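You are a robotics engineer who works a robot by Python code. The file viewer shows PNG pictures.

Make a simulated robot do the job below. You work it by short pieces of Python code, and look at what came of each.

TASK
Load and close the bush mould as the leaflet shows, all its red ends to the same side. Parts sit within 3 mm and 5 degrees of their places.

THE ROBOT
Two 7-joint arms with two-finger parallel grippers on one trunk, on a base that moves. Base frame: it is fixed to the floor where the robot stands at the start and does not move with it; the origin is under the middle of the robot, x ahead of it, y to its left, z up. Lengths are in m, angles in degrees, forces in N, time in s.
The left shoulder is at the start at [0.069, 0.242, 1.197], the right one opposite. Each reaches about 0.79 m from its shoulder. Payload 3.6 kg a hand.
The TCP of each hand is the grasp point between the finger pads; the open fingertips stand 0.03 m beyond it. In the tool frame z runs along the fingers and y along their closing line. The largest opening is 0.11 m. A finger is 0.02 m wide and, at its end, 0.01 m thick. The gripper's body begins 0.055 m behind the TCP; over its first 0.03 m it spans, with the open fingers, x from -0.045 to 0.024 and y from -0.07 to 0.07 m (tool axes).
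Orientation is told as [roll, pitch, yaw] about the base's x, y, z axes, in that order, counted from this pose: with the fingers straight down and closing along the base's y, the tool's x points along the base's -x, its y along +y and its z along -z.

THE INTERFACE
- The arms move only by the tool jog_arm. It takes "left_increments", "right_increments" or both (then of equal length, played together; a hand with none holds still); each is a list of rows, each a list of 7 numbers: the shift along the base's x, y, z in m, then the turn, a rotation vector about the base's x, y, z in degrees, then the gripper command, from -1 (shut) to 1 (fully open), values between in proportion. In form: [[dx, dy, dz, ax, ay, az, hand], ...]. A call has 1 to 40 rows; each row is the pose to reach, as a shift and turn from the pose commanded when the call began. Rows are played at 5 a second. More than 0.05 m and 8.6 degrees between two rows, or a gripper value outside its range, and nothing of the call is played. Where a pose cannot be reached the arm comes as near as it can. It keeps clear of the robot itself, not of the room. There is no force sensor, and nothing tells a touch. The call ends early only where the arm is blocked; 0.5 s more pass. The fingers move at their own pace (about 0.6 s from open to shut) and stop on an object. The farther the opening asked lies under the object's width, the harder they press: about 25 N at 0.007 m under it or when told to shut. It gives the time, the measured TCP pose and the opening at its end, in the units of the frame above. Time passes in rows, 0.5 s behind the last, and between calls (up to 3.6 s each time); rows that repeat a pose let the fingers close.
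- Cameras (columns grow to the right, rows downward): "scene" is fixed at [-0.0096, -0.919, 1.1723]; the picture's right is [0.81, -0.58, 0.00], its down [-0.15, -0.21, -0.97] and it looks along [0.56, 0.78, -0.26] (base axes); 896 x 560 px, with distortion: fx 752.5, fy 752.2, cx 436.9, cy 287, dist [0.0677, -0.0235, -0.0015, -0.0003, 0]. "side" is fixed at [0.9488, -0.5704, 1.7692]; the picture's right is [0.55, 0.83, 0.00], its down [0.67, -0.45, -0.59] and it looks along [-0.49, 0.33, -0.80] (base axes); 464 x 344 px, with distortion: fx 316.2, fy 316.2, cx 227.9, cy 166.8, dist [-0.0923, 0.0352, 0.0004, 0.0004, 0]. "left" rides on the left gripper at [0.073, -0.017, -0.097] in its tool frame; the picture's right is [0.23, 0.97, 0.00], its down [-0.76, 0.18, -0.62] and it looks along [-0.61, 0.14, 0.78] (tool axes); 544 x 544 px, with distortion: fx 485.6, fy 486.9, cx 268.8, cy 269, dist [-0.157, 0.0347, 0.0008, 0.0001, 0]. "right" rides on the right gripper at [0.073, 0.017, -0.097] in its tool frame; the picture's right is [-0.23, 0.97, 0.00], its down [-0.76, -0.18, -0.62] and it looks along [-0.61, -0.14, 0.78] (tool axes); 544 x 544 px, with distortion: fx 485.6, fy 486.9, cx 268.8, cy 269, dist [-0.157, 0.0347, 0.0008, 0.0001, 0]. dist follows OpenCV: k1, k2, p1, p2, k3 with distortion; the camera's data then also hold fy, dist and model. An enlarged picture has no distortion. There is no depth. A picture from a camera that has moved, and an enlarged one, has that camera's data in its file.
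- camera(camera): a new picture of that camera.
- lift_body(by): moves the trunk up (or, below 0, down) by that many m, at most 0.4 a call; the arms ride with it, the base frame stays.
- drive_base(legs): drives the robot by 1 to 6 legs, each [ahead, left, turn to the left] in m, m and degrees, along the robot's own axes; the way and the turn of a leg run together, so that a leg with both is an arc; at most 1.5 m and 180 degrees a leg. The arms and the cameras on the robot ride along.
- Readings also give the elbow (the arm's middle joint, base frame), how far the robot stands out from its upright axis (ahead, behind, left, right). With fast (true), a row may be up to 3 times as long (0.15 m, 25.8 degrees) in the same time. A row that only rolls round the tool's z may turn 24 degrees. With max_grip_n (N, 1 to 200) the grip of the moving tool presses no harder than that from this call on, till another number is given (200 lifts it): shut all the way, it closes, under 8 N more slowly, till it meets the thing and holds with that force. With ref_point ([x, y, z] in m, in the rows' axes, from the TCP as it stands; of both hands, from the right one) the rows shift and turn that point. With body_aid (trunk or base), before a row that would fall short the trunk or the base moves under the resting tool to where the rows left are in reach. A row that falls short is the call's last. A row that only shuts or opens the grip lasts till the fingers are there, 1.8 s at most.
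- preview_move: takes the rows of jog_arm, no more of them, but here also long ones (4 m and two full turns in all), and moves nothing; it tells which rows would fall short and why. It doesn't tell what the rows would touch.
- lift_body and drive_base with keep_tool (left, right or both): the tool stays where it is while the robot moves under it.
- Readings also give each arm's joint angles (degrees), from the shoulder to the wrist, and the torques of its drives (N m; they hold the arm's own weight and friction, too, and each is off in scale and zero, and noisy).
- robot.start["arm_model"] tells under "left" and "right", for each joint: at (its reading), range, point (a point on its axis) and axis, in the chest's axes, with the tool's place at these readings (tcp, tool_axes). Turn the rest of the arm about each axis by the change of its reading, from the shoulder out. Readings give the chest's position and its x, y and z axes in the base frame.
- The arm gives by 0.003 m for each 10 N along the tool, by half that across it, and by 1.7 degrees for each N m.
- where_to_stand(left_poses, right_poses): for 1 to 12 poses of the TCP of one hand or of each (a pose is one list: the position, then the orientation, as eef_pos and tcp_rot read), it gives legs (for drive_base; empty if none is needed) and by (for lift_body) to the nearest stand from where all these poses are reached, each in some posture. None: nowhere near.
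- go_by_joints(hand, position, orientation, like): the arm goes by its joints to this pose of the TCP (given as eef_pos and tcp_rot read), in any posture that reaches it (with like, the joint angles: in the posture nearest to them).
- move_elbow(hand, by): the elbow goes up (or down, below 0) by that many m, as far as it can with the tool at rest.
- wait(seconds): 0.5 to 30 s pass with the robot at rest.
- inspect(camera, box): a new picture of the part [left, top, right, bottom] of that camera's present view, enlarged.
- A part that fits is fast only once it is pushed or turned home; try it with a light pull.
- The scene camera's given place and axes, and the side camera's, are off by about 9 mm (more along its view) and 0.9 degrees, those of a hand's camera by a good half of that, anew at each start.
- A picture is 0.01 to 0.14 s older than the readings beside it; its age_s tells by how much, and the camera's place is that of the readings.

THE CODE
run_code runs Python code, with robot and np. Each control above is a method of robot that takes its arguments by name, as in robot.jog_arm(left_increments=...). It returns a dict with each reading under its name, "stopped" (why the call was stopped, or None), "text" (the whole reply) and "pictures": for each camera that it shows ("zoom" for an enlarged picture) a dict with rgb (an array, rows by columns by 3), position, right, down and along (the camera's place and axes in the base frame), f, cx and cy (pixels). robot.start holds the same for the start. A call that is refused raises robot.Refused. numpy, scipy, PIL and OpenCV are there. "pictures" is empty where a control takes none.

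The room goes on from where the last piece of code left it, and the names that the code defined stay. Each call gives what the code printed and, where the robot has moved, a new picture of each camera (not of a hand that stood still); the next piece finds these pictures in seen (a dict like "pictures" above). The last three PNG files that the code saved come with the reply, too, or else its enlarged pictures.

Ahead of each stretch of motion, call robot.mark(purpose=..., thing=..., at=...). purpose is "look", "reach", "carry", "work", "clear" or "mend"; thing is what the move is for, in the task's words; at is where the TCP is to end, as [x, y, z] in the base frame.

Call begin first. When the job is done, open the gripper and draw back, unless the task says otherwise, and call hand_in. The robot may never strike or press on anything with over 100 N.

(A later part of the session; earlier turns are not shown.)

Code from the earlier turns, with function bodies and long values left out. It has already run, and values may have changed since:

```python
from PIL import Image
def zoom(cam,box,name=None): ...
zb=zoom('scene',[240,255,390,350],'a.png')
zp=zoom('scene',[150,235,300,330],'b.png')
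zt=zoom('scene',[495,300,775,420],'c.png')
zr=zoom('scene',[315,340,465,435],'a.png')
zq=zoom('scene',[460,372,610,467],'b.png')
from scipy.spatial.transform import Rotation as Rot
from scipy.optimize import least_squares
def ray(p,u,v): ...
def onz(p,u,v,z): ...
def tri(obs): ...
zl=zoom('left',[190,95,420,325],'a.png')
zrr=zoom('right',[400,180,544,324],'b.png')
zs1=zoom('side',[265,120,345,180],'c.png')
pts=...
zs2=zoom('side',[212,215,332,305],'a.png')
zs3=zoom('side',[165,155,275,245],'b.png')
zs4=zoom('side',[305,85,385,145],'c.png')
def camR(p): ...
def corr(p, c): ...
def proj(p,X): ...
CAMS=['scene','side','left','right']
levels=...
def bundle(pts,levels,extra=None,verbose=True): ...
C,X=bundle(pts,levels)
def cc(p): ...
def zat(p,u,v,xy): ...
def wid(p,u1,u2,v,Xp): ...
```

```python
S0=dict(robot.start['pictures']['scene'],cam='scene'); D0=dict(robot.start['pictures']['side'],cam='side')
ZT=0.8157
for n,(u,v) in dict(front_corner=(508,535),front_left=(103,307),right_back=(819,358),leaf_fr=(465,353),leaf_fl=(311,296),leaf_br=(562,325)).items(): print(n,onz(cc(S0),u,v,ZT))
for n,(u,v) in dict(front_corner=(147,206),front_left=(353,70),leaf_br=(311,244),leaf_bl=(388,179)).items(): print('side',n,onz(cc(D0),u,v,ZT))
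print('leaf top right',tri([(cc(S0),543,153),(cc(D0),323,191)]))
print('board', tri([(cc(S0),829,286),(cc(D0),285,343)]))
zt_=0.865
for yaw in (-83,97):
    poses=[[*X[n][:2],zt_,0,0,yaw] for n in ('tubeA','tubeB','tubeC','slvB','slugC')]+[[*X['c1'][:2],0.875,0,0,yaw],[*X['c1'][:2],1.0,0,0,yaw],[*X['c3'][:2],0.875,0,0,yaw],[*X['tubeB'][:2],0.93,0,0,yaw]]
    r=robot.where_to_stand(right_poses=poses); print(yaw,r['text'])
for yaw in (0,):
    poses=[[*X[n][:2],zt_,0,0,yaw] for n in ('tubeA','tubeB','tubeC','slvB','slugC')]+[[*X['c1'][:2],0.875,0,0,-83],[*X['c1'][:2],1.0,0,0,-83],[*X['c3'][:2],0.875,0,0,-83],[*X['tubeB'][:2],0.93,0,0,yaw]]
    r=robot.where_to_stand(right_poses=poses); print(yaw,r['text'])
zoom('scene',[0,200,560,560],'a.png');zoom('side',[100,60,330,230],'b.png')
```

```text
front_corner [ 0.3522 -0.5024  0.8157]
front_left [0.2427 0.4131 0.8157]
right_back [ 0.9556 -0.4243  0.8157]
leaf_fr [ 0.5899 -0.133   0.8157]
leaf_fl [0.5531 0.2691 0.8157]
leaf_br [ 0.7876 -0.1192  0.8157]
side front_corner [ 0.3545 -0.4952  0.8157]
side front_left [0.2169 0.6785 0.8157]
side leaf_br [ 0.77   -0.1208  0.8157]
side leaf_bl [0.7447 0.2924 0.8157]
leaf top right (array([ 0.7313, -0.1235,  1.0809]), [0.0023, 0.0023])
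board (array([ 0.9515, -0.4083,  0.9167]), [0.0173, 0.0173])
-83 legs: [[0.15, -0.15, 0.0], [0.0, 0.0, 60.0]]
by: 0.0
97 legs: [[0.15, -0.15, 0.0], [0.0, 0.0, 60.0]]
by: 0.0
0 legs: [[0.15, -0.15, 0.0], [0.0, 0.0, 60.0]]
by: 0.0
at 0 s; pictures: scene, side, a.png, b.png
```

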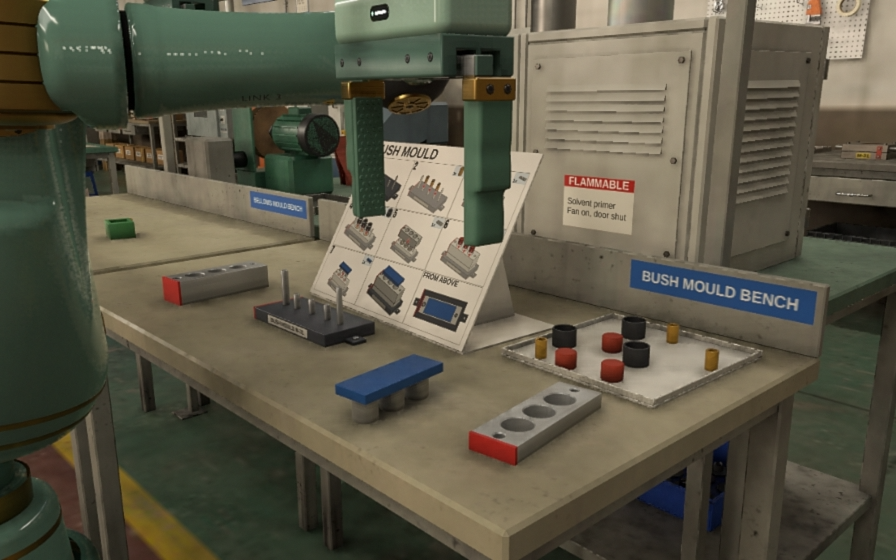

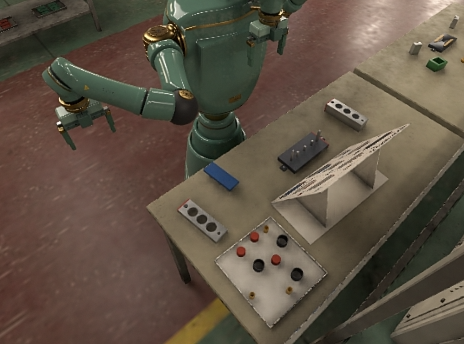

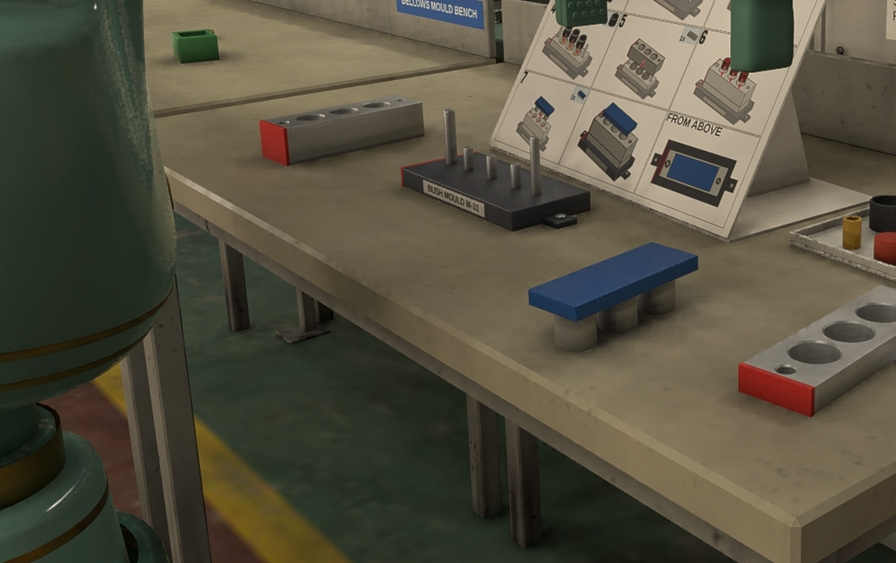

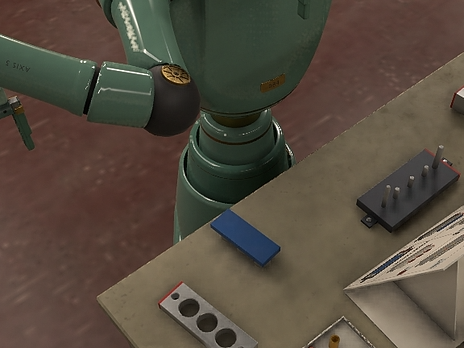

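```python
for u,v in ((88,200),(97,280),(108,350),(100,400),(70,425),(40,440),(28,465),(60,490),(70,520),(97,555)):
    o,d=ray(cc(S0),u,v); t=np.dot(-o[:2],d[:2])/np.dot(d[:2],d[:2]); P=o+t*d; print((u,v),P,np.linalg.norm(P[:2]).round(3))
AM=robot.start['arm_model']
def fk(side,q):
    m=AM[side]; T=np.eye(4); Ps=[]
    for i in range(7):
        a=np.array(m['axis'][i]);a=a/np.linalg.norm(a);p=np.array(m['point'][i])
        Ps.append(T[:3,:3]@p+T[:3,3])
        R=Rot.from_rotvec(a*np.radians(q[i]-m['at'][i])).as_matrix()
        M=np.eye(4);M[:3,:3]=R;M[:3,3]=p-R@p;T=T@M
    return T[:3,:3]@np.array(m['tcp'])+T[:3,3], T[:3,:3]@np.array(m['tool_axes']).T, np.array(Ps)
R0=np.diag([-1.,1,-1])
def Rtool(yaw): return Rot.from_euler('z',yaw,degrees=True).as_matrix()@R0
def chest(bx,by,h,dz=0):
    Rz=Rot.from_euler('z',h,degrees=True).as_matrix()
    return Rz@np.array([.0498,0,1.2+dz])+[bx,by,0], Rz@Rot.from_euler('y',7.84,degrees=True).as_matrix()
def ik(side,P,R,q0,ch,wq=0.002):
    cp,cR=ch; rg=np.array(AM[side]['range'])
    def f(q):
        p,Rr,_=fk(side,q); return np.r_[(cR@p+cp-P)*10,Rot.from_matrix(cR@Rr@R.T).as_rotvec()*2,np.radians(q-q0)*wq]
    s=least_squares(f,np.clip(q0,rg[:,0]+.1,rg[:,1]-.1),bounds=(rg[:,0],rg[:,1]))
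    return s.x,np.linalg.norm(s.fun[:6]),cR@fk(side,s.x)[2][3]+cp
def follow(side,q,ch,ways,n=6):
    for (P0,y0),(P1,y1) in zip(ways[:-1],ways[1:]):
        e=0
        for t in np.linspace(0,1,n+1)[1:]:
            q,er,el=ik(side,np.array(P0)*(1-t)+np.array(P1)*t,Rtool(y0+(y1-y0)*t),q,ch); e=max(e,er)
        print(np.round(P1,3),y1,'q',q.round(0),'err',round(e,4),'elbow',el.round(3))
    return q
qR=np.array(AM['right']['at']);qL=np.array(AM['left']['at'])
for st in ((.12,-.12,30),(.12,-.15,40)):
    ch=chest(*st); p,Rr,_=fk('right',qR); P=ch[1]@p+ch[0]
    for ym in (-83,97):
        print(st,ym)
        follow('right',qR,ch,[(P,st[2]),([.653,-.216,.95],ym),([.653,-.216,.865],ym),([.5,-.1,.96],ym),([.472,.148,.88],ym),([.55,-.2,.96],ym),([.843,-.278,.93],ym),([.843,-.278,.865],ym),([.794,-.375,.865],ym)])
```

```text
(88, 200) [ 0.1587 -0.0295  1.0518] 0.161
(97, 280) [ 0.1574 -0.029   0.9633] 0.16
(108, 350) [ 0.1595 -0.0298  0.8813] 0.162
(100, 400) [ 0.1459 -0.0249  0.8222] 0.148
(70, 425) [ 0.1139 -0.0151  0.7966] 0.115
(40, 440) [ 0.0834 -0.0082  0.7843] 0.084
(28, 465) [ 0.0688 -0.0056  0.7571] 0.069
(60, 490) [ 0.0958 -0.0107  0.7189] 0.096
(70, 520) [ 0.1016 -0.0121  0.6788] 0.102
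(97, 555) [ 0.1241 -0.018   0.6265] 0.125
(0.12, -0.12, 30) -83
[ 0.653 -0.216  0.95 ] -83 q [ 52. -23.  47. 113.  50. 164. 154.] err 0.2473 elbow [ 0.441 -0.096  1.   ]
[ 0.653 -0.216  0.865] -83 q [ 35. -19.  39. 111.  70. 164. 169.] err 0.1926 elbow [ 0.397 -0.144  0.941]
[ 0.5  -0.1   0.96] -83 q [  5. -23.  -5. 144.  66. 164. 172.] err 1.1563 elbow [ 0.251 -0.18   0.91 ]
[0.472 0.148 0.88 ] -83 q [ 21. -23. -10. 107.  89. 164. 172.] err 2.2548 elbow [ 0.32  -0.138  0.927]
[ 0.55 -0.2   0.96] -83 q [ 14. -23.  16. 142.  69. 164. 172.] err 1.9378 elbow [ 0.294 -0.166  0.912]
[ 0.843 -0.278  0.93 ] -83 q [ 61.  12.  37.  68.  81. 164. 172.] err 0.6062 elbow [ 0.561 -0.236  1.034]
[ 0.843 -0.278  0.865] -83 q [ 54.  12.  37.  68.  87. 164. 172.] err 0.6375 elbow [ 0.545 -0.248  1.007]
[ 0.794 -0.375  0.865] -83 q [ 56.   9.  59.  75.  90. 140. 172.] err 0.5624 elbow [ 0.542 -0.242  1.004]
(0.12, -0.12, 30) 97
[ 0.653 -0.216  0.95 ] 97 q [ 52. -23.  47. 113.  50. 164. -26.] err 0.2468 elbow [ 0.441 -0.096  1.   ]
[ 0.653 -0.216  0.865] 97 q [ 35. -19.  39. 111.  70. 164. -11.] err 0.1921 elbow [ 0.397 -0.144  0.941]
[ 0.5  -0.1   0.96] 97 q [  2. -23. -13. 142.  70. 164.  23.] err 0.735 elbow [ 0.235 -0.185  0.912]
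[0.472 0.148 0.88 ] 97 q [ 36. -23. -31.  82. 104. 163.  77.] err 0.6538 elbow [ 0.367 -0.099  0.962]
[ 0.55 -0.2   0.96] 97 q [ 11. -23.  13. 143.  70. 164.  -1.] err 0.7476 elbow [ 0.283 -0.171  0.91 ]
[ 0.843 -0.278  0.93 ] 97 q [ 65.  10.  42.  60.  95. 140.  15.] err 0.606 elbow [ 0.568 -0.225  1.049]
[ 0.843 -0.278  0.865] 97 q [ 61.  10.  46.  54. 106. 124.  27.] err 0.0 elbow [ 0.559 -0.229  1.032]
[ 0.794 -0.375  0.865] 97 q [ 51.  13.  51.  72. 101. 138.   5.] err 0.0 elbow [ 0.534 -0.264  0.991]
(0.12, -0.15, 40) -83
[ 0.653 -0.216  0.95 ] -83 q [ 57. -23.  59. 122.  43. 164. 147.] err 0.0381 elbow [ 0.445 -0.063  1.016]
[ 0.653 -0.216  0.865] -83 q [ 36. -18.  50. 117.  68. 164. 166.] err 0.0158 elbow [ 0.402 -0.128  0.94 ]
[ 0.5  -0.1   0.96] -83 q [  8. -23.   4. 144.  64. 164. 172.] err 1.2306 elbow [ 0.273 -0.18   0.91 ]
[0.472 0.148 0.88 ] -83 q [ 27. -23.   2. 104.  87. 164. 172.] err 2.2317 elbow [ 0.343 -0.12   0.935]
[ 0.55 -0.2   0.96] -83 q [ 15. -23.  25. 144.  67. 164. 172.] err 1.9409 elbow [ 0.306 -0.164  0.912]
[ 0.843 -0.278  0.93 ] -83 q [ 56.  16.  45.  73.  79. 164. 172.] err 0.4589 elbow [ 0.577 -0.223  1.019]
[ 0.843 -0.278  0.865] -83 q [ 50.  17.  46.  73.  86. 164. 172.] err 0.4504 elbow [ 0.56  -0.239  0.993]
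[ 0.794 -0.375  0.865] -83 q [ 50.  14.  65.  82.  90. 143. 172.] err 0.3794 elbow [ 0.552 -0.235  0.985]
(0.12, -0.15, 40) 97
[ 0.653 -0.216  0.95 ] 97 q [ 57. -23.  59. 122.  43. 164. -33.] err 0.0376 elbow [ 0.445 -0.063  1.016]
[ 0.653 -0.216  0.865] 97 q [ 36. -18.  50. 117.  68. 164. -14.] err 0.0153 elbow [ 0.402 -0.129  0.94 ]
[ 0.5  -0.1   0.96] 97 q [  1. -23.  -8. 144.  69. 164.  27.] err 0.7465 elbow [ 0.245 -0.197  0.91 ]
[0.472 0.148 0.88 ] 97 q [ 34. -23. -21.  86.  94. 164.  72.] err 0.6605 elbow [ 0.358 -0.094  0.956]
[ 0.55 -0.2   0.96] 97 q [ 12. -23.  21. 144.  68. 164.   1.] err 0.7812 elbow [ 0.294 -0.172  0.909]
[ 0.843 -0.278  0.93 ] 97 q [ 59.  14.  49.  72.  85. 151.   3.] err 0.4585 elbow [ 0.578 -0.21   1.026]
[ 0.843 -0.278  0.865] 97 q [ 54.  14.  52.  66. 102. 133.  19.] err 0.0 elbow [ 0.564 -0.217  1.005]
[ 0.794 -0.375  0.865] 97 q [ 45.  16.  60.  81.  95. 146.  -4.] err 0.0 elbow [ 0.544 -0.254  0.973]
at 0 s; pictures: none, as the robot has not moved
```

```python
def rotm(a,t):
    K=np.array([[0,-a[2],a[1]],[a[2],0,-a[0]],[-a[1],a[0],0]]); return np.eye(3)+np.sin(t)*K+(1-np.cos(t))*K@K
def sp1(a,u,v):
    u=u-a*(a@u);v=v-a*(a@v); return np.arctan2(a@np.cross(u,v),u@v)
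def sp2(a1,a2,u,v):
    d=a1@a2; al=(d*(a2@u)-a1@v)/(d*d-1); be=(d*(a1@v)-a2@u)/(d*d-1); c=np.cross(a1,a2)
    g=(u@u-al*al-be*be-2*al*be*d)/(c@c)
    if g<0: return []
    return [(sp1(a1,z,v),sp1(a2,u,z)) for z in (al*a1+be*a2+s*np.sqrt(g)*c for s in(1,-1))]
def allik(side,P,R,ch,step=4):
    m=AM[side];A=np.array(m['axis']);A=A/np.linalg.norm(A,axis=1)[:,None];Pt=np.array(m['point']);at=np.array(m['at']);rg=np.array(m['range'])
    cp,cR=ch;p=cR.T@(np.array(P)-cp);Rt=cR.T@R@np.array(m['tool_axes'])
    S,E,W=Pt[1],Pt[3],Pt[5]; w=p+Rt@(W-np.array(m['tcp'])); L=np.linalg.norm(w-S)
    q4s=np.arange(2,144,.1); 
    key=('d',side)
    if key not in globals().setdefault('_c',{}): _c[key]=np.array([np.linalg.norm(rotm(A[3],np.radians(q-at[3]))@(W-E)+E-S) for q in q4s])
    D=_c[key]; i0=D.argmax()
    if L>D.max() or L<D[-1]: return []
    q4=np.interp(-L,-D[i0:],q4s[i0:]); R4=rotm(A[3],np.radians(q4-at[3])); out=[]
    for q3 in np.arange(-146,147,step):
        R3=rotm(A[2],np.radians(q3-at[2])); u=R3@(R4@(W-E)+E-S)
        for t1,t2 in sp2(A[0],A[1],u,w-S):
            R123=rotm(A[0],t1)@rotm(A[1],t2)@R3; Rw=(R123@R4).T@Rt
            for t5,t6 in sp2(A[4],A[5],A[6],Rw@A[6]):
                R7=(rotm(A[4],t5)@rotm(A[5],t6)).T@Rw; x=np.cross(A[6],A[5]); t7=sp1(A[6],x,R7@x)
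                q=at+np.degrees([t1,t2,0,0,t5,t6,t7]);q[2]=q3;q[3]=q4;q=(q+180)%360-180
                mg=np.minimum(q-rg[:,0],rg[:,1]-q).min()
                if mg>0: out.append((q,mg,cR@(R123@(E-S)+S)+cp))
    return out
def show(side,P,yaw,ch,sign=1):
    s=[o for o in allik(side,P,Rtool(yaw),ch) if o[0][5]*sign>0]
    if not s: print('  ',np.round(P,3),yaw,'none');return
    b=max(s,key=lambda o:o[1]); ez=[o[2][2] for o in s]
    print('  ',np.round(P,3),yaw,'best',b[0].round(0),'mg',round(b[1]),'elbow',b[2].round(2),'ez range',round(min(ez),2),round(max(ez),2))
for st in ((.12,-.12,30,0),(.12,-.15,45,0),(.13,-.15,60,0)):
    ch=chest(*st); print(st)
    for ym in (97,-83):
      for P in ([.653,-.216,.865],[.843,-.278,.865],[.794,-.375,.865],[.51,-.37,.85],[.41,-.23,.875],[.5,-.1,.96],[.472,.148,.88],[.477,.106,1.0]):
        show('right',P,ym,ch)
```

```text
(0.12, -0.12, 30, 0)
   [ 0.653 -0.216  0.865] 97 best [  95.   67. -114.  111. -123.   78.  138.] mg 33 elbow [ 0.56 -0.46  1.18] ez range 0.95 1.31
   [ 0.843 -0.278  0.865] 97 best [  83.   53.  -94.   54. -113.   86.   89.] mg 51 elbow [ 0.59 -0.39  1.14] ez range 1.02 1.21
   [ 0.794 -0.375  0.865] 97 best [  80.   72.  -94.   72. -112.   81.   90.] mg 52 elbow [ 0.55 -0.48  1.16] ez range 0.98 1.27
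   [ 0.51 -0.37  0.85] 97 best [ 109.  111. -138.  138. -145.   81.  124.] mg 6 elbow [ 0.37 -0.6   1.16] ez range 0.94 1.32
   [ 0.41  -0.23   0.875] 97 none
   [ 0.5  -0.1   0.96] 97 best [  84.   49.  -86.  135. -137.  112.  162.] mg 9 elbow [ 0.6  -0.37  1.15] ez range 1.07 1.36
   [0.472 0.148 0.88 ] 97 best [  76.    2.  -86.   82. -148.  109.  157.] mg 15 elbow [ 0.54 -0.13  1.08] ez range 0.96 1.28
   [0.477 0.106 1.   ] 97 best [  86.    9.  -78.   98. -145.  127.  155.] mg 17 elbow [ 0.58 -0.16  1.14] ez range 1.1 1.4
   [ 0.653 -0.216  0.865] -83 best [  95.   67. -114.  111. -123.   78.  -42.] mg 33 elbow [ 0.56 -0.46  1.18] ez range 0.95 1.31
   [ 0.843 -0.278  0.865] -83 best [  83.   53.  -94.   54. -113.   86.  -91.] mg 51 elbow [ 0.59 -0.39  1.14] ez range 1.02 1.21
   [ 0.794 -0.375  0.865] -83 best [  80.   72.  -94.   72. -112.   81.  -90.] mg 52 elbow [ 0.55 -0.48  1.16] ez range 0.98 1.27
   [ 0.51 -0.37  0.85] -83 best [ 109.  111. -138.  138. -145.   81.  -56.] mg 6 elbow [ 0.37 -0.6   1.16] ez range 0.94 1.32
   [ 0.41  -0.23   0.875] -83 none
   [ 0.5  -0.1   0.96] -83 best [ 131.   34. -138.  135. -105.   61.    6.] mg 9 elbow [ 0.59 -0.31  1.33] ez range 1.07 1.36
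   [0.472 0.148 0.88 ] -83 best [  82.    2.  -94.   82. -136.  101.  -16.] mg 25 elbow [ 0.55 -0.13  1.11] ez range 0.96 1.28
   [0.477 0.106 1.   ] -83 best [  97.   10.  -90.   98. -126.  109.  -15.] mg 33 elbow [ 0.58 -0.16  1.19] ez range 1.1 1.4
(0.12, -0.15, 45, 0)
   [ 0.653 -0.216  0.865] 97 best [ 101.   88. -122.  121. -127.   77.  142.] mg 23 elbow [ 0.59 -0.47  1.18] ez range 0.94 1.34
   [ 0.843 -0.278  0.865] 97 best [  76.   77.  -90.   71. -110.   81.   98.] mg 54 elbow [ 0.61 -0.42  1.16] ez range 0.98 1.27
   [ 0.794 -0.375  0.865] 97 best [  68.   94.  -90.   83. -104.   71.   96.] mg 53 elbow [ 0.57 -0.49  1.19] ez range 0.95 1.29
   [ 0.51 -0.37  0.85] 97 best [ 100.  135. -134.  142. -149.   79.  121.] mg 2 elbow [ 0.36 -0.58  1.17] ez range 0.93 1.31
   [ 0.41  -0.23   0.875] 97 none
   [ 0.5  -0.1   0.96] 97 none
   [0.472 0.148 0.88 ] 97 best [  70.   17.  -78.   92. -154.  115.  161.] mg 10 elbow [ 0.58 -0.12  1.06] ez range 0.96 1.26
   [0.477 0.106 1.   ] 97 best [  83.   24.  -74.  108. -147.  130.  161.] mg 11 elbow [ 0.62 -0.14  1.13] ez range 1.1 1.18
   [ 0.653 -0.216  0.865] -83 best [ 101.   88. -122.  121. -127.   77.  -38.] mg 23 elbow [ 0.59 -0.47  1.18] ez range 0.94 1.34
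   [ 0.843 -0.278  0.865] -83 best [  76.   77.  -90.   71. -110.   81.  -82.] mg 54 elbow [ 0.61 -0.42  1.16] ez range 0.98 1.27
   [ 0.794 -0.375  0.865] -83 best [  68.   94.  -90.   83. -104.   71.  -84.] mg 53 elbow [ 0.57 -0.49  1.19] ez range 0.96 1.29
   [ 0.51 -0.37  0.85] -83 best [ 100.  135. -134.  142. -149.   79.  -59.] mg 2 elbow [ 0.36 -0.58  1.17] ez range 0.94 1.31
   [ 0.41  -0.23   0.875] -83 none
   [ 0.5  -0.1   0.96] -83 none
   [0.472 0.148 0.88 ] -83 best [  92.   16. -106.   92. -122.   86.    1.] mg 39 elbow [ 0.6  -0.1   1.16] ez range 0.96 1.29
   [0.477 0.106 1.   ] -83 best [ 114.   23. -110.  108. -105.   87.    3.] mg 36 elbow [ 0.61 -0.14  1.27] ez range 1.1 1.4
(0.13, -0.15, 60, 0)
   [ 0.653 -0.216  0.865] 97 best [ 114.  123. -130.  129. -141.   91.  128.] mg 15 elbow [ 0.54 -0.47  1.14] ez range 0.95 1.34
   [ 0.843 -0.278  0.865] 97 best [ 70.  25.  98.  81.  80. 110.   0.] mg 48 elbow [ 0.63 -0.08  1.07] ez range 0.96 1.28
   [ 0.794 -0.375  0.865] 97 best [ 58.  31. 102.  88.  82. 121. -19.] mg 43 elbow [ 0.63 -0.14  1.03] ez range 0.95 1.3
   [ 0.51 -0.37  0.85] 97 best [  24.  119. -118.  140.  152.   27. -128.] mg 4 elbow [ 0.6  -0.4   1.31] ez range 0.93 1.32
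   [ 0.41  -0.23   0.875] 97 none
   [ 0.5  -0.1   0.96] 97 none
   [0.472 0.148 0.88 ] 97 best [ 110.   28. -130.  110. -108.   64. -156.] mg 16 elbow [ 0.63 -0.03  1.24] ez range 0.96 1.29
   [0.477 0.106 1.   ] 97 best [ 134.   35. -134.  124.  -93.   67. -162.] mg 10 elbow [ 0.63 -0.09  1.34] ez range 1.09 1.38
   [ 0.653 -0.216  0.865] -83 best [ 114.  123. -130.  129. -141.   91.  -52.] mg 15 elbow [ 0.54 -0.47  1.14] ez range 0.95 1.34
   [ 0.843 -0.278  0.865] -83 best [ 59. 101. -90.  81. -91.  63. -80.] mg 46 elbow [ 0.63 -0.39  1.22] ez range 0.96 1.28
   [ 0.794 -0.375  0.865] -83 best [ 33. 112. -90.  88. -59.  40. -94.] mg 35 elbow [ 0.61 -0.39  1.28] ez range 0.95 1.3
   [ 0.51 -0.37  0.85] -83 best [  57.  133. -134.  140. -158.   30.  -10.] mg 4 elbow [ 0.5  -0.47  1.31] ez range 0.94 1.32
   [ 0.41  -0.23   0.875] -83 none
   [ 0.5  -0.1   0.96] -83 none
   [0.472 0.148 0.88 ] -83 best [  94.   36. -110.  110. -125.   83.   15.] mg 34 elbow [ 0.65 -0.06  1.17] ez range 0.96 1.29
   [0.477 0.106 1.   ] -83 best [ 127.   39. -126.  124. -100.   76.   17.] mg 20 elbow [ 0.64 -0.1   1.31] ez range 1.09 1.38
at 0 s; pictures: none, as the robot has not moved
```

```python
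def vplane(p,u,v):
    o,d=ray(cc(p),u,v); return o[:2],d[:2]/np.linalg.norm(d[:2])
def cross2(a,b):
    t=np.linalg.solve(np.c_[a[1],-b[1]],b[0]-a[0]); return a[0]+t[0]*a[1]
print('post',cross2(vplane(S0,730,150),vplane(D0,400,305)),cross2(vplane(S0,730,150),vplane(D0,440,312)))
print('board foot',onz(cc(S0),819,357,ZT),onz(cc(S0),640,316,ZT),onz(cc(D0),352,258,0.91),onz(cc(D0),464,128,.91))
st=(.105,-.09,35,0);ch=chest(*st)
def show2(side,P,yaw,ch,sign=1,ez=1.2):
    s=[o for o in allik(side,P,Rtool(yaw),ch,3) if o[0][5]*sign>0 and o[0][2]<0 and o[0][0]>40]
    if not s: print('  ',np.round(P,3),yaw,'none');return
    b=min(s,key=lambda o:abs(o[2][2]-ez)-o[1]*.002)
    print('  ',np.round(P,3),yaw,b[0].round(0),'mg',round(b[1]),'elbow',b[2].round(2)); return b[0]
for sg in (1,-1):
    print('right',sg)
    for P,y in (([.653,-.216,.96],-83),([.653,-.216,.865],-83),([.843,-.278,.865],-20),([.794,-.375,.865],-40),([.51,-.37,.85],15),([.51,-.37,.90],15),([.54,-.15,.95],-83),([.5,0,.96],-83),([.472,.148,.88],-83),([.477,.106,1.0],-83)):
        show2('right',P,y,ch,sg)
for sg in (1,-1):
    print('left',sg)
    for P,y in (([.325,.091,1.198],35),([.42,.39,1.0],10.7),([.429,.387,.865],10.7),([.477,.106,.97],-83),([.477,.106,.9],-83),([.429,.387,.865],-169.3),([.477,.106,.97],97)):
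        show2('left',P,y,ch,sg,1.25)
```

```text
post [ 1.0197 -0.2225] [ 1.0653 -0.1917]
board foot [ 0.9593 -0.4222  0.8157] [ 0.9202 -0.1578  0.8157] [ 0.8852 -0.0969  0.91  ] [0.7792 0.6602 0.91  ]
right 1
   [ 0.653 -0.216  0.96 ] -83 [ 114.   85. -116.  119. -123.   96.  -58.] mg 25 elbow [ 0.52 -0.47  1.2 ]
   [ 0.653 -0.216  0.865] -83 [  96.   80. -116.  113. -123.   77.  -48.] mg 31 elbow [ 0.54 -0.45  1.18]
   [ 0.843 -0.278  0.865] -20 [ 100.   58. -131.   54.  -83.   71. -157.] mg 15 elbow [ 0.6  -0.35  1.19]
   [ 0.794 -0.375  0.865] -40 [  93.   79. -113.   68. -101.   75. -139.] mg 33 elbow [ 0.54 -0.45  1.18]
   [ 0.51 -0.37  0.85] 15 [  87.  118. -122.  134. -136.   68. -156.] mg 10 elbow [ 0.36 -0.56  1.21]
   [ 0.51 -0.37  0.9 ] 15 [  91.  125. -113.  139. -133.   81. -166.] mg 5 elbow [ 0.33 -0.56  1.21]
   [ 0.54 -0.15  0.95] -83 [ 106.   76. -113.  139. -128.   94.  -27.] mg 5 elbow [ 0.55 -0.43  1.2 ]
   [0.5  0.   0.96] -83 [  99.   43. -101.  127. -125.   98.   -8.] mg 17 elbow [ 0.61 -0.26  1.2 ]
   [0.472 0.148 0.88 ] -83 [ 100.   10. -116.   95. -111.   76.    1.] mg 31 elbow [ 0.57 -0.09  1.2 ]
   [0.477 0.106 1.   ] -83 [  98.   23.  -92.  109. -124.  107.  -10.] mg 35 elbow [ 0.6  -0.16  1.2 ]
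right -1
   [ 0.653 -0.216  0.96 ] -83 none
   [ 0.653 -0.216  0.865] -83 none
   [ 0.843 -0.278  0.865] -20 [  88.   62. -107.   54.  125.  -79.   68.] mg 39 elbow [ 0.59 -0.37  1.16]
   [ 0.794 -0.375  0.865] -40 [  83.   80. -101.   68.  119.  -77.   84.] mg 45 elbow [ 0.54 -0.45  1.17]
   [ 0.51 -0.37  0.85] 15 [  87.  118. -122.  134.   81.  -68.   61.] mg 10 elbow [ 0.36 -0.56  1.21]
   [ 0.51 -0.37  0.9 ] 15 [  91.  125. -113.  139.   93.  -81.   60.] mg 5 elbow [ 0.33 -0.56  1.21]
   [ 0.54 -0.15  0.95] -83 [ 106.   76. -113.  139.  108.  -94. -150.] mg 5 elbow [ 0.55 -0.43  1.2 ]
   [0.5  0.   0.96] -83 [  99.   43. -101.  127.  114.  -98. -128.] mg 17 elbow [ 0.61 -0.26  1.2 ]
   [0.472 0.148 0.88 ] -83 [ 100.   10. -116.   95.  111.  -76. -137.] mg 31 elbow [ 0.57 -0.09  1.2 ]
   [0.477 0.106 1.   ] -83 [  98.   23.  -92.  109.  124. -107. -122.] mg 35 elbow [ 0.6  -0.16  1.2 ]
left 1
   [0.325 0.091 1.198] 35 [ 110.   11.  -62.  118. -119.  142. -121.] mg 22 elbow [0.25 0.35 1.28]
   [0.42 0.39 1.  ] 10.7 [  96.   39.  -89.   90. -127.  109.  171.] mg 1 elbow [0.13 0.44 1.19]
   [0.429 0.387 0.865] 10.7 [  75.   34.  -80.   82. -140.  101.  171.] mg 1 elbow [0.14 0.42 1.09]
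   [0.477 0.106 0.97 ] -83 [ 110.    1. -110.   92. -102.   83.  126.] mg 24 elbow [0.29 0.31 1.25]
   [0.477 0.106 0.9  ] -83 [ 111.   -6. -125.   89.  -91.   64.  131.] mg 17 elbow [0.3  0.28 1.25]
   [0.429 0.387 0.865] -169.3 [ 112.   19. -146.   82.  -74.   52.    4.] mg 1 elbow [0.22 0.39 1.25]
   [0.477 0.106 0.97 ] 97 [ 110.    1. -110.   92. -102.   83.  -54.] mg 24 elbow [0.29 0.3  1.25]
left -1
   [0.325 0.091 1.198] 35 [ 123.   16.  -74.  118.  163. -121.  149.] mg 1 elbow [0.22 0.35 1.33]
   [0.42 0.39 1.  ] 10.7 [ 110.   37. -110.   90.  128.  -93.   53.] mg 36 elbow [0.14 0.43 1.25]
   [0.429 0.387 0.865] 10.7 [ 112.   19. -146.   82.  133.  -52.   32.] mg 1 elbow [0.22 0.39 1.25]
   [0.477 0.106 0.97 ] -83 [ 110.    1. -110.   92.  126.  -83.   -7.] mg 24 elbow [0.29 0.31 1.25]
   [0.477 0.106 0.9  ] -83 [ 111.   -6. -125.   89.  124.  -64.  -14.] mg 17 elbow [0.3  0.28 1.25]
   [0.429 0.387 0.865] -169.3 [ 112.   19. -146.   82.  133.  -52. -148.] mg 1 elbow [0.22 0.39 1.25]
   [0.477 0.106 0.97 ] 97 [ 112.   -0. -113.   92.  127.  -79.  171.] mg 1 elbow [0.29 0.3  1.27]
at 0 s; pictures: none, as the robot has not moved
```

```python
robot.mark(purpose='reach',thing='first brass tube',at=[0.653,-0.216,0.865])
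r=robot.drive_base(legs=[[0.0742,-0.1193,35]])
print(r['text'])
```

```text
time: 2.4
left_eef_pos: [0.3267, 0.0899, 1.1968]
left_tcp_rot: [0.1, 0.1, 35.1]
left_width: 0.1102
left_joint angles: [145.6, 17.7, -96.0, 117.4, 163.8, -94.8, 121.2]
left_joint torques: [11.31, 3.44, 4.45, -4.42, 0.1, -0.03, 0.03]
left_elbow: [0.1541, 0.3217, 1.4228]
right_eef_pos: [0.6174, -0.4113, 1.1233]
right_tcp_rot: [0.0, 0.1, 35.1]
right_width: 0.1095
right_joint angles: [96.2, 11.0, 66.5, 114.4, 21.8, 147.0, -6.2]
right_joint torques: [9.41, -0.15, -6.37, -0.43, 0.01, 0.04, -0.02]
right_elbow: [0.5981, -0.146, 1.1992]
trunk travel left (down, up): [-0.313, 0.45]
robot x, y, heading: [0.1068, -0.0917, 34.9]
stands out: [0.44, 0.323, 0.367, 0.627]
chest position: [0.1458, -0.0623, 1.1989]
chest axes: [[0.8106, 0.5694, -0.1369], [-0.5747, 0.8183, 0.0004], [0.1122, 0.0784, 0.9906]]
at 2 s; pictures: scene, right, left, side
```

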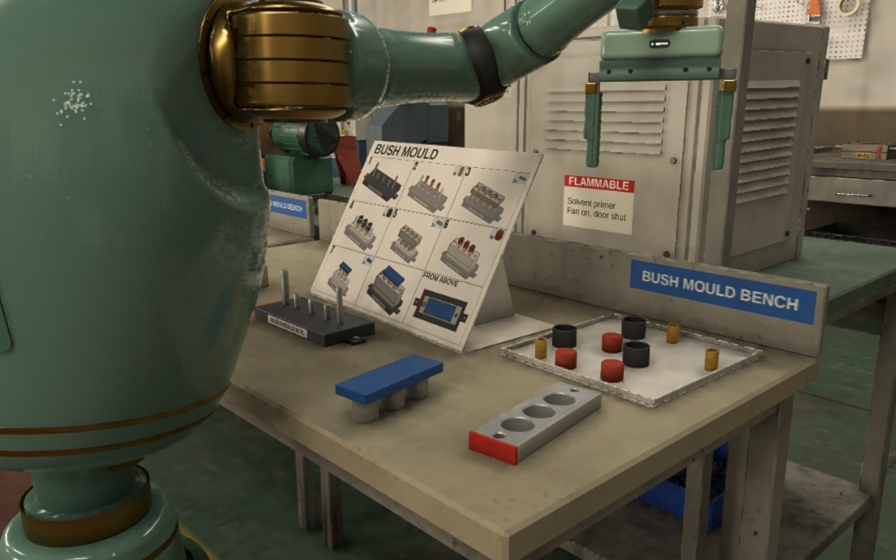

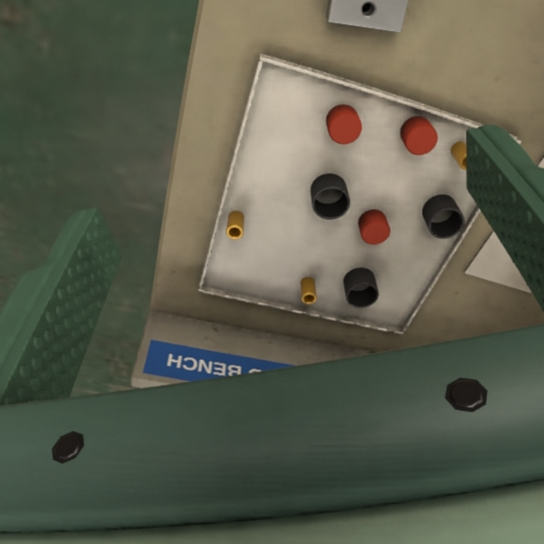

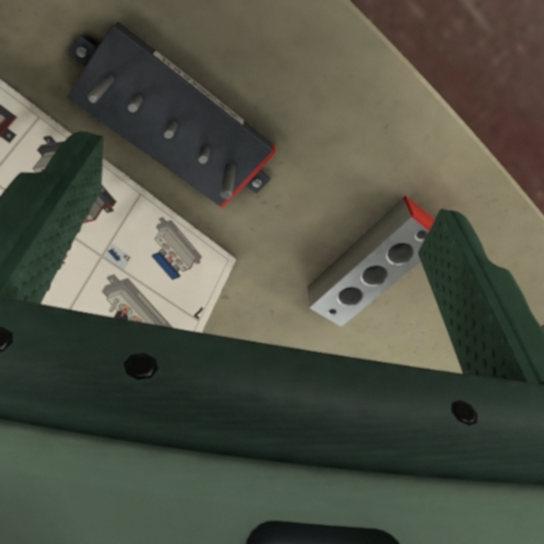

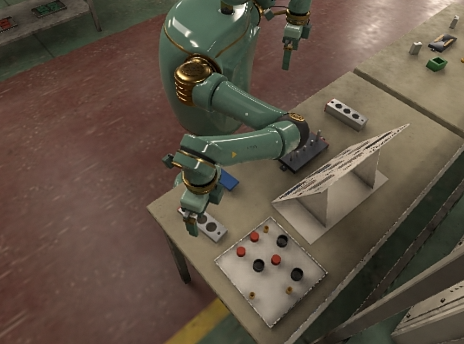

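```python
st1=r
def zoom(cam,box,name=None):
    r=robot.inspect(camera=cam,box=[float(b) for b in box])
    p=dict(r['pictures']['zoom']); p['cam']=cam; p['dist']=None
    if name: Image.fromarray(p['rgb']).save(name)
    return p
zoom('scene',[350,135,480,217],'a.png');zoom('scene',[430,160,540,240],'b.png');zoom('scene',[335,200,515,290],'c.png')
```

```text
at 2 s; pictures: a.png, b.png, c.png
```

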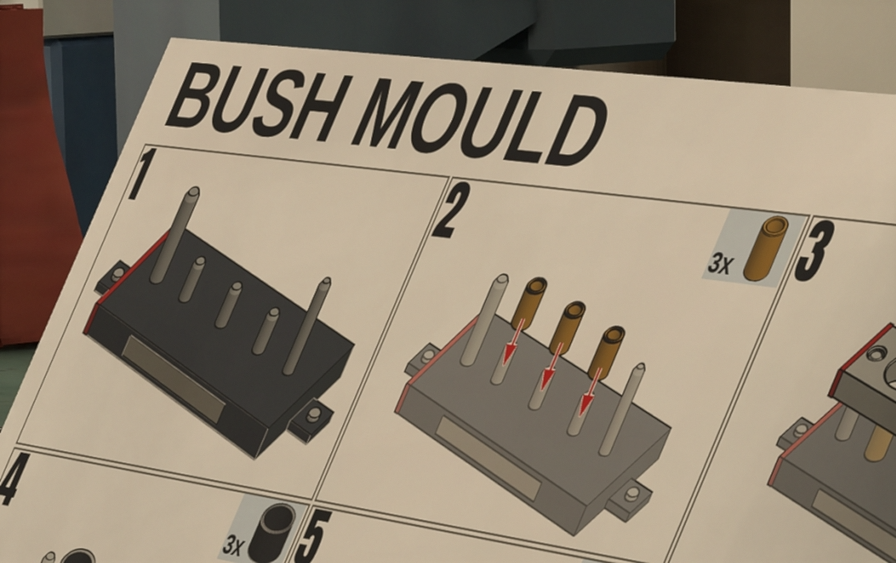

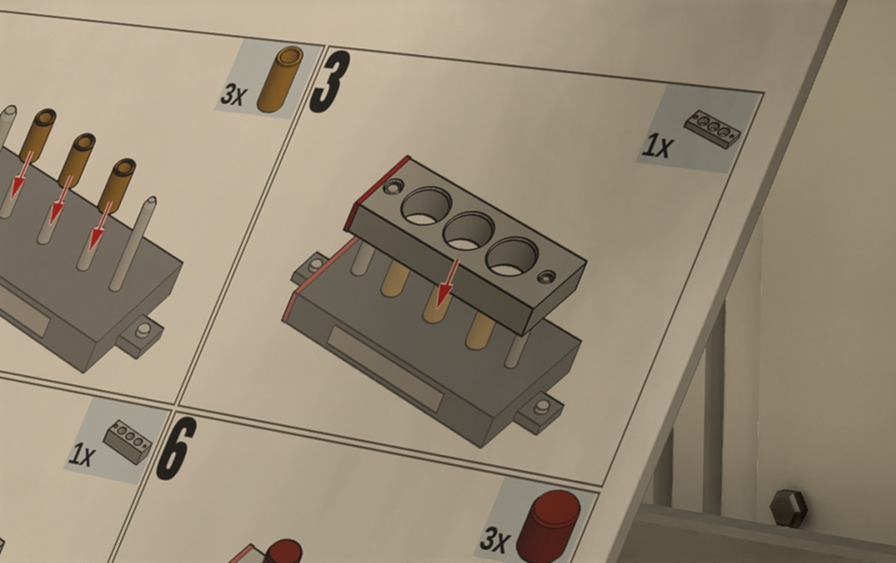

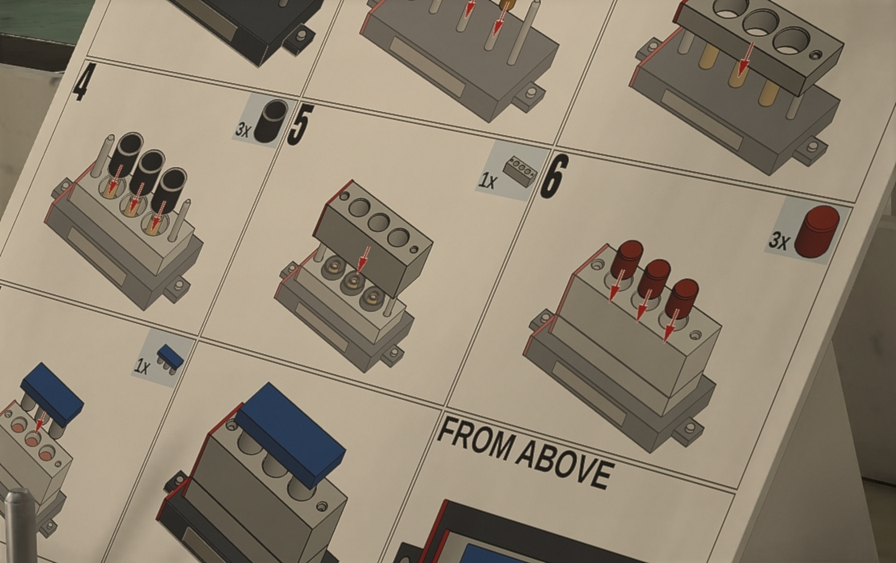

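```python
r1t=zoom('right',[195,45,495,345],'a.png');l1b=zoom('left',[60,10,290,240],'b.png');l1t=zoom('left',[295,185,445,335],'c.png')
for z in (r1t,l1b): print({k:v for k,v in z.items() if k!='rgb'})
```

```text
{'position': array([ 0.5494, -0.4384,  1.218 ]), 'right': array([-0.375 ,  0.9271,  0.0003]), 'down': array([0.7246, 0.2929, 0.6238]), 'along': array([ 0.5782,  0.234 , -0.7816]), 'f': 825.6, 'cx': 130.5, 'cy': 409.4, 'age_s': 0.053, 'cam': 'right', 'dist': None}
{'position': array([0.2752, 0.0352, 1.2932]), 'right': array([-0.7455,  0.6665,  0.0019]), 'down': array([0.5226, 0.5828, 0.6223]), 'along': array([ 0.4138,  0.4649, -0.7828]), 'f': 1051.9, 'cx': 492.7, 'cy': 606.5, 'age_s': 0.054, 'cam': 'left', 'dist': None}
at 2 s; pictures: a.png, b.png, c.png
```

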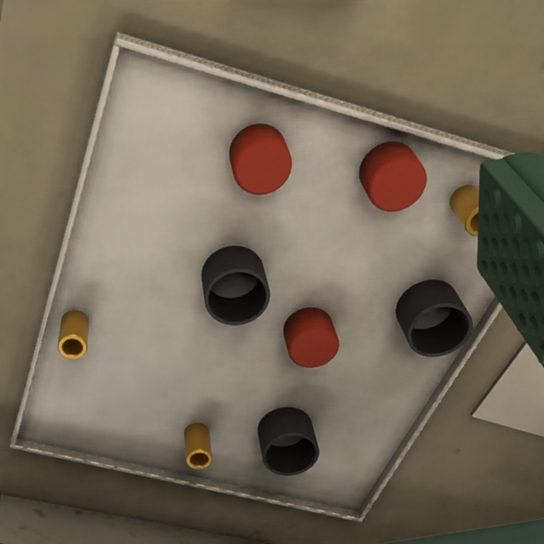

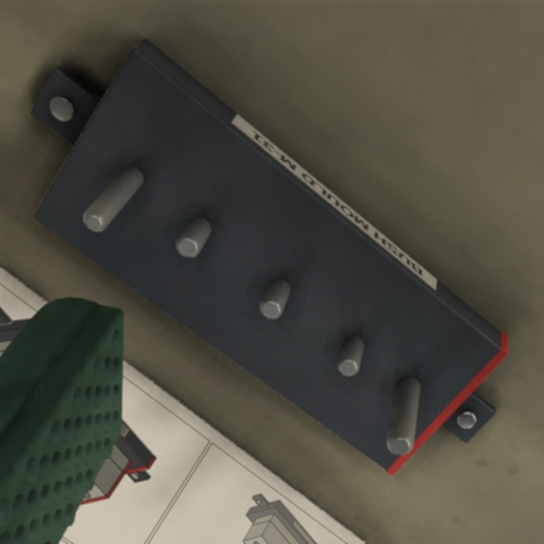

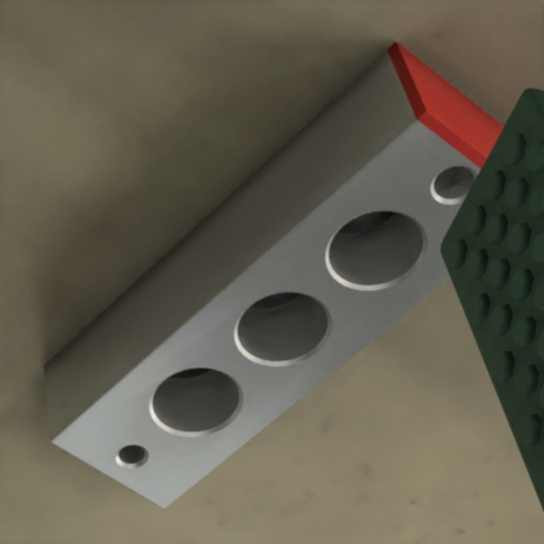

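```python
s1f=zoom('scene',[570,50,760,175],'a.png');r1f1=zoom('right',[0,190,180,370],'b.png');r1f2=zoom('right',[400,110,544,254],'c.png')
```

```text
at 2 s; pictures: a.png, b.png, c.png
```

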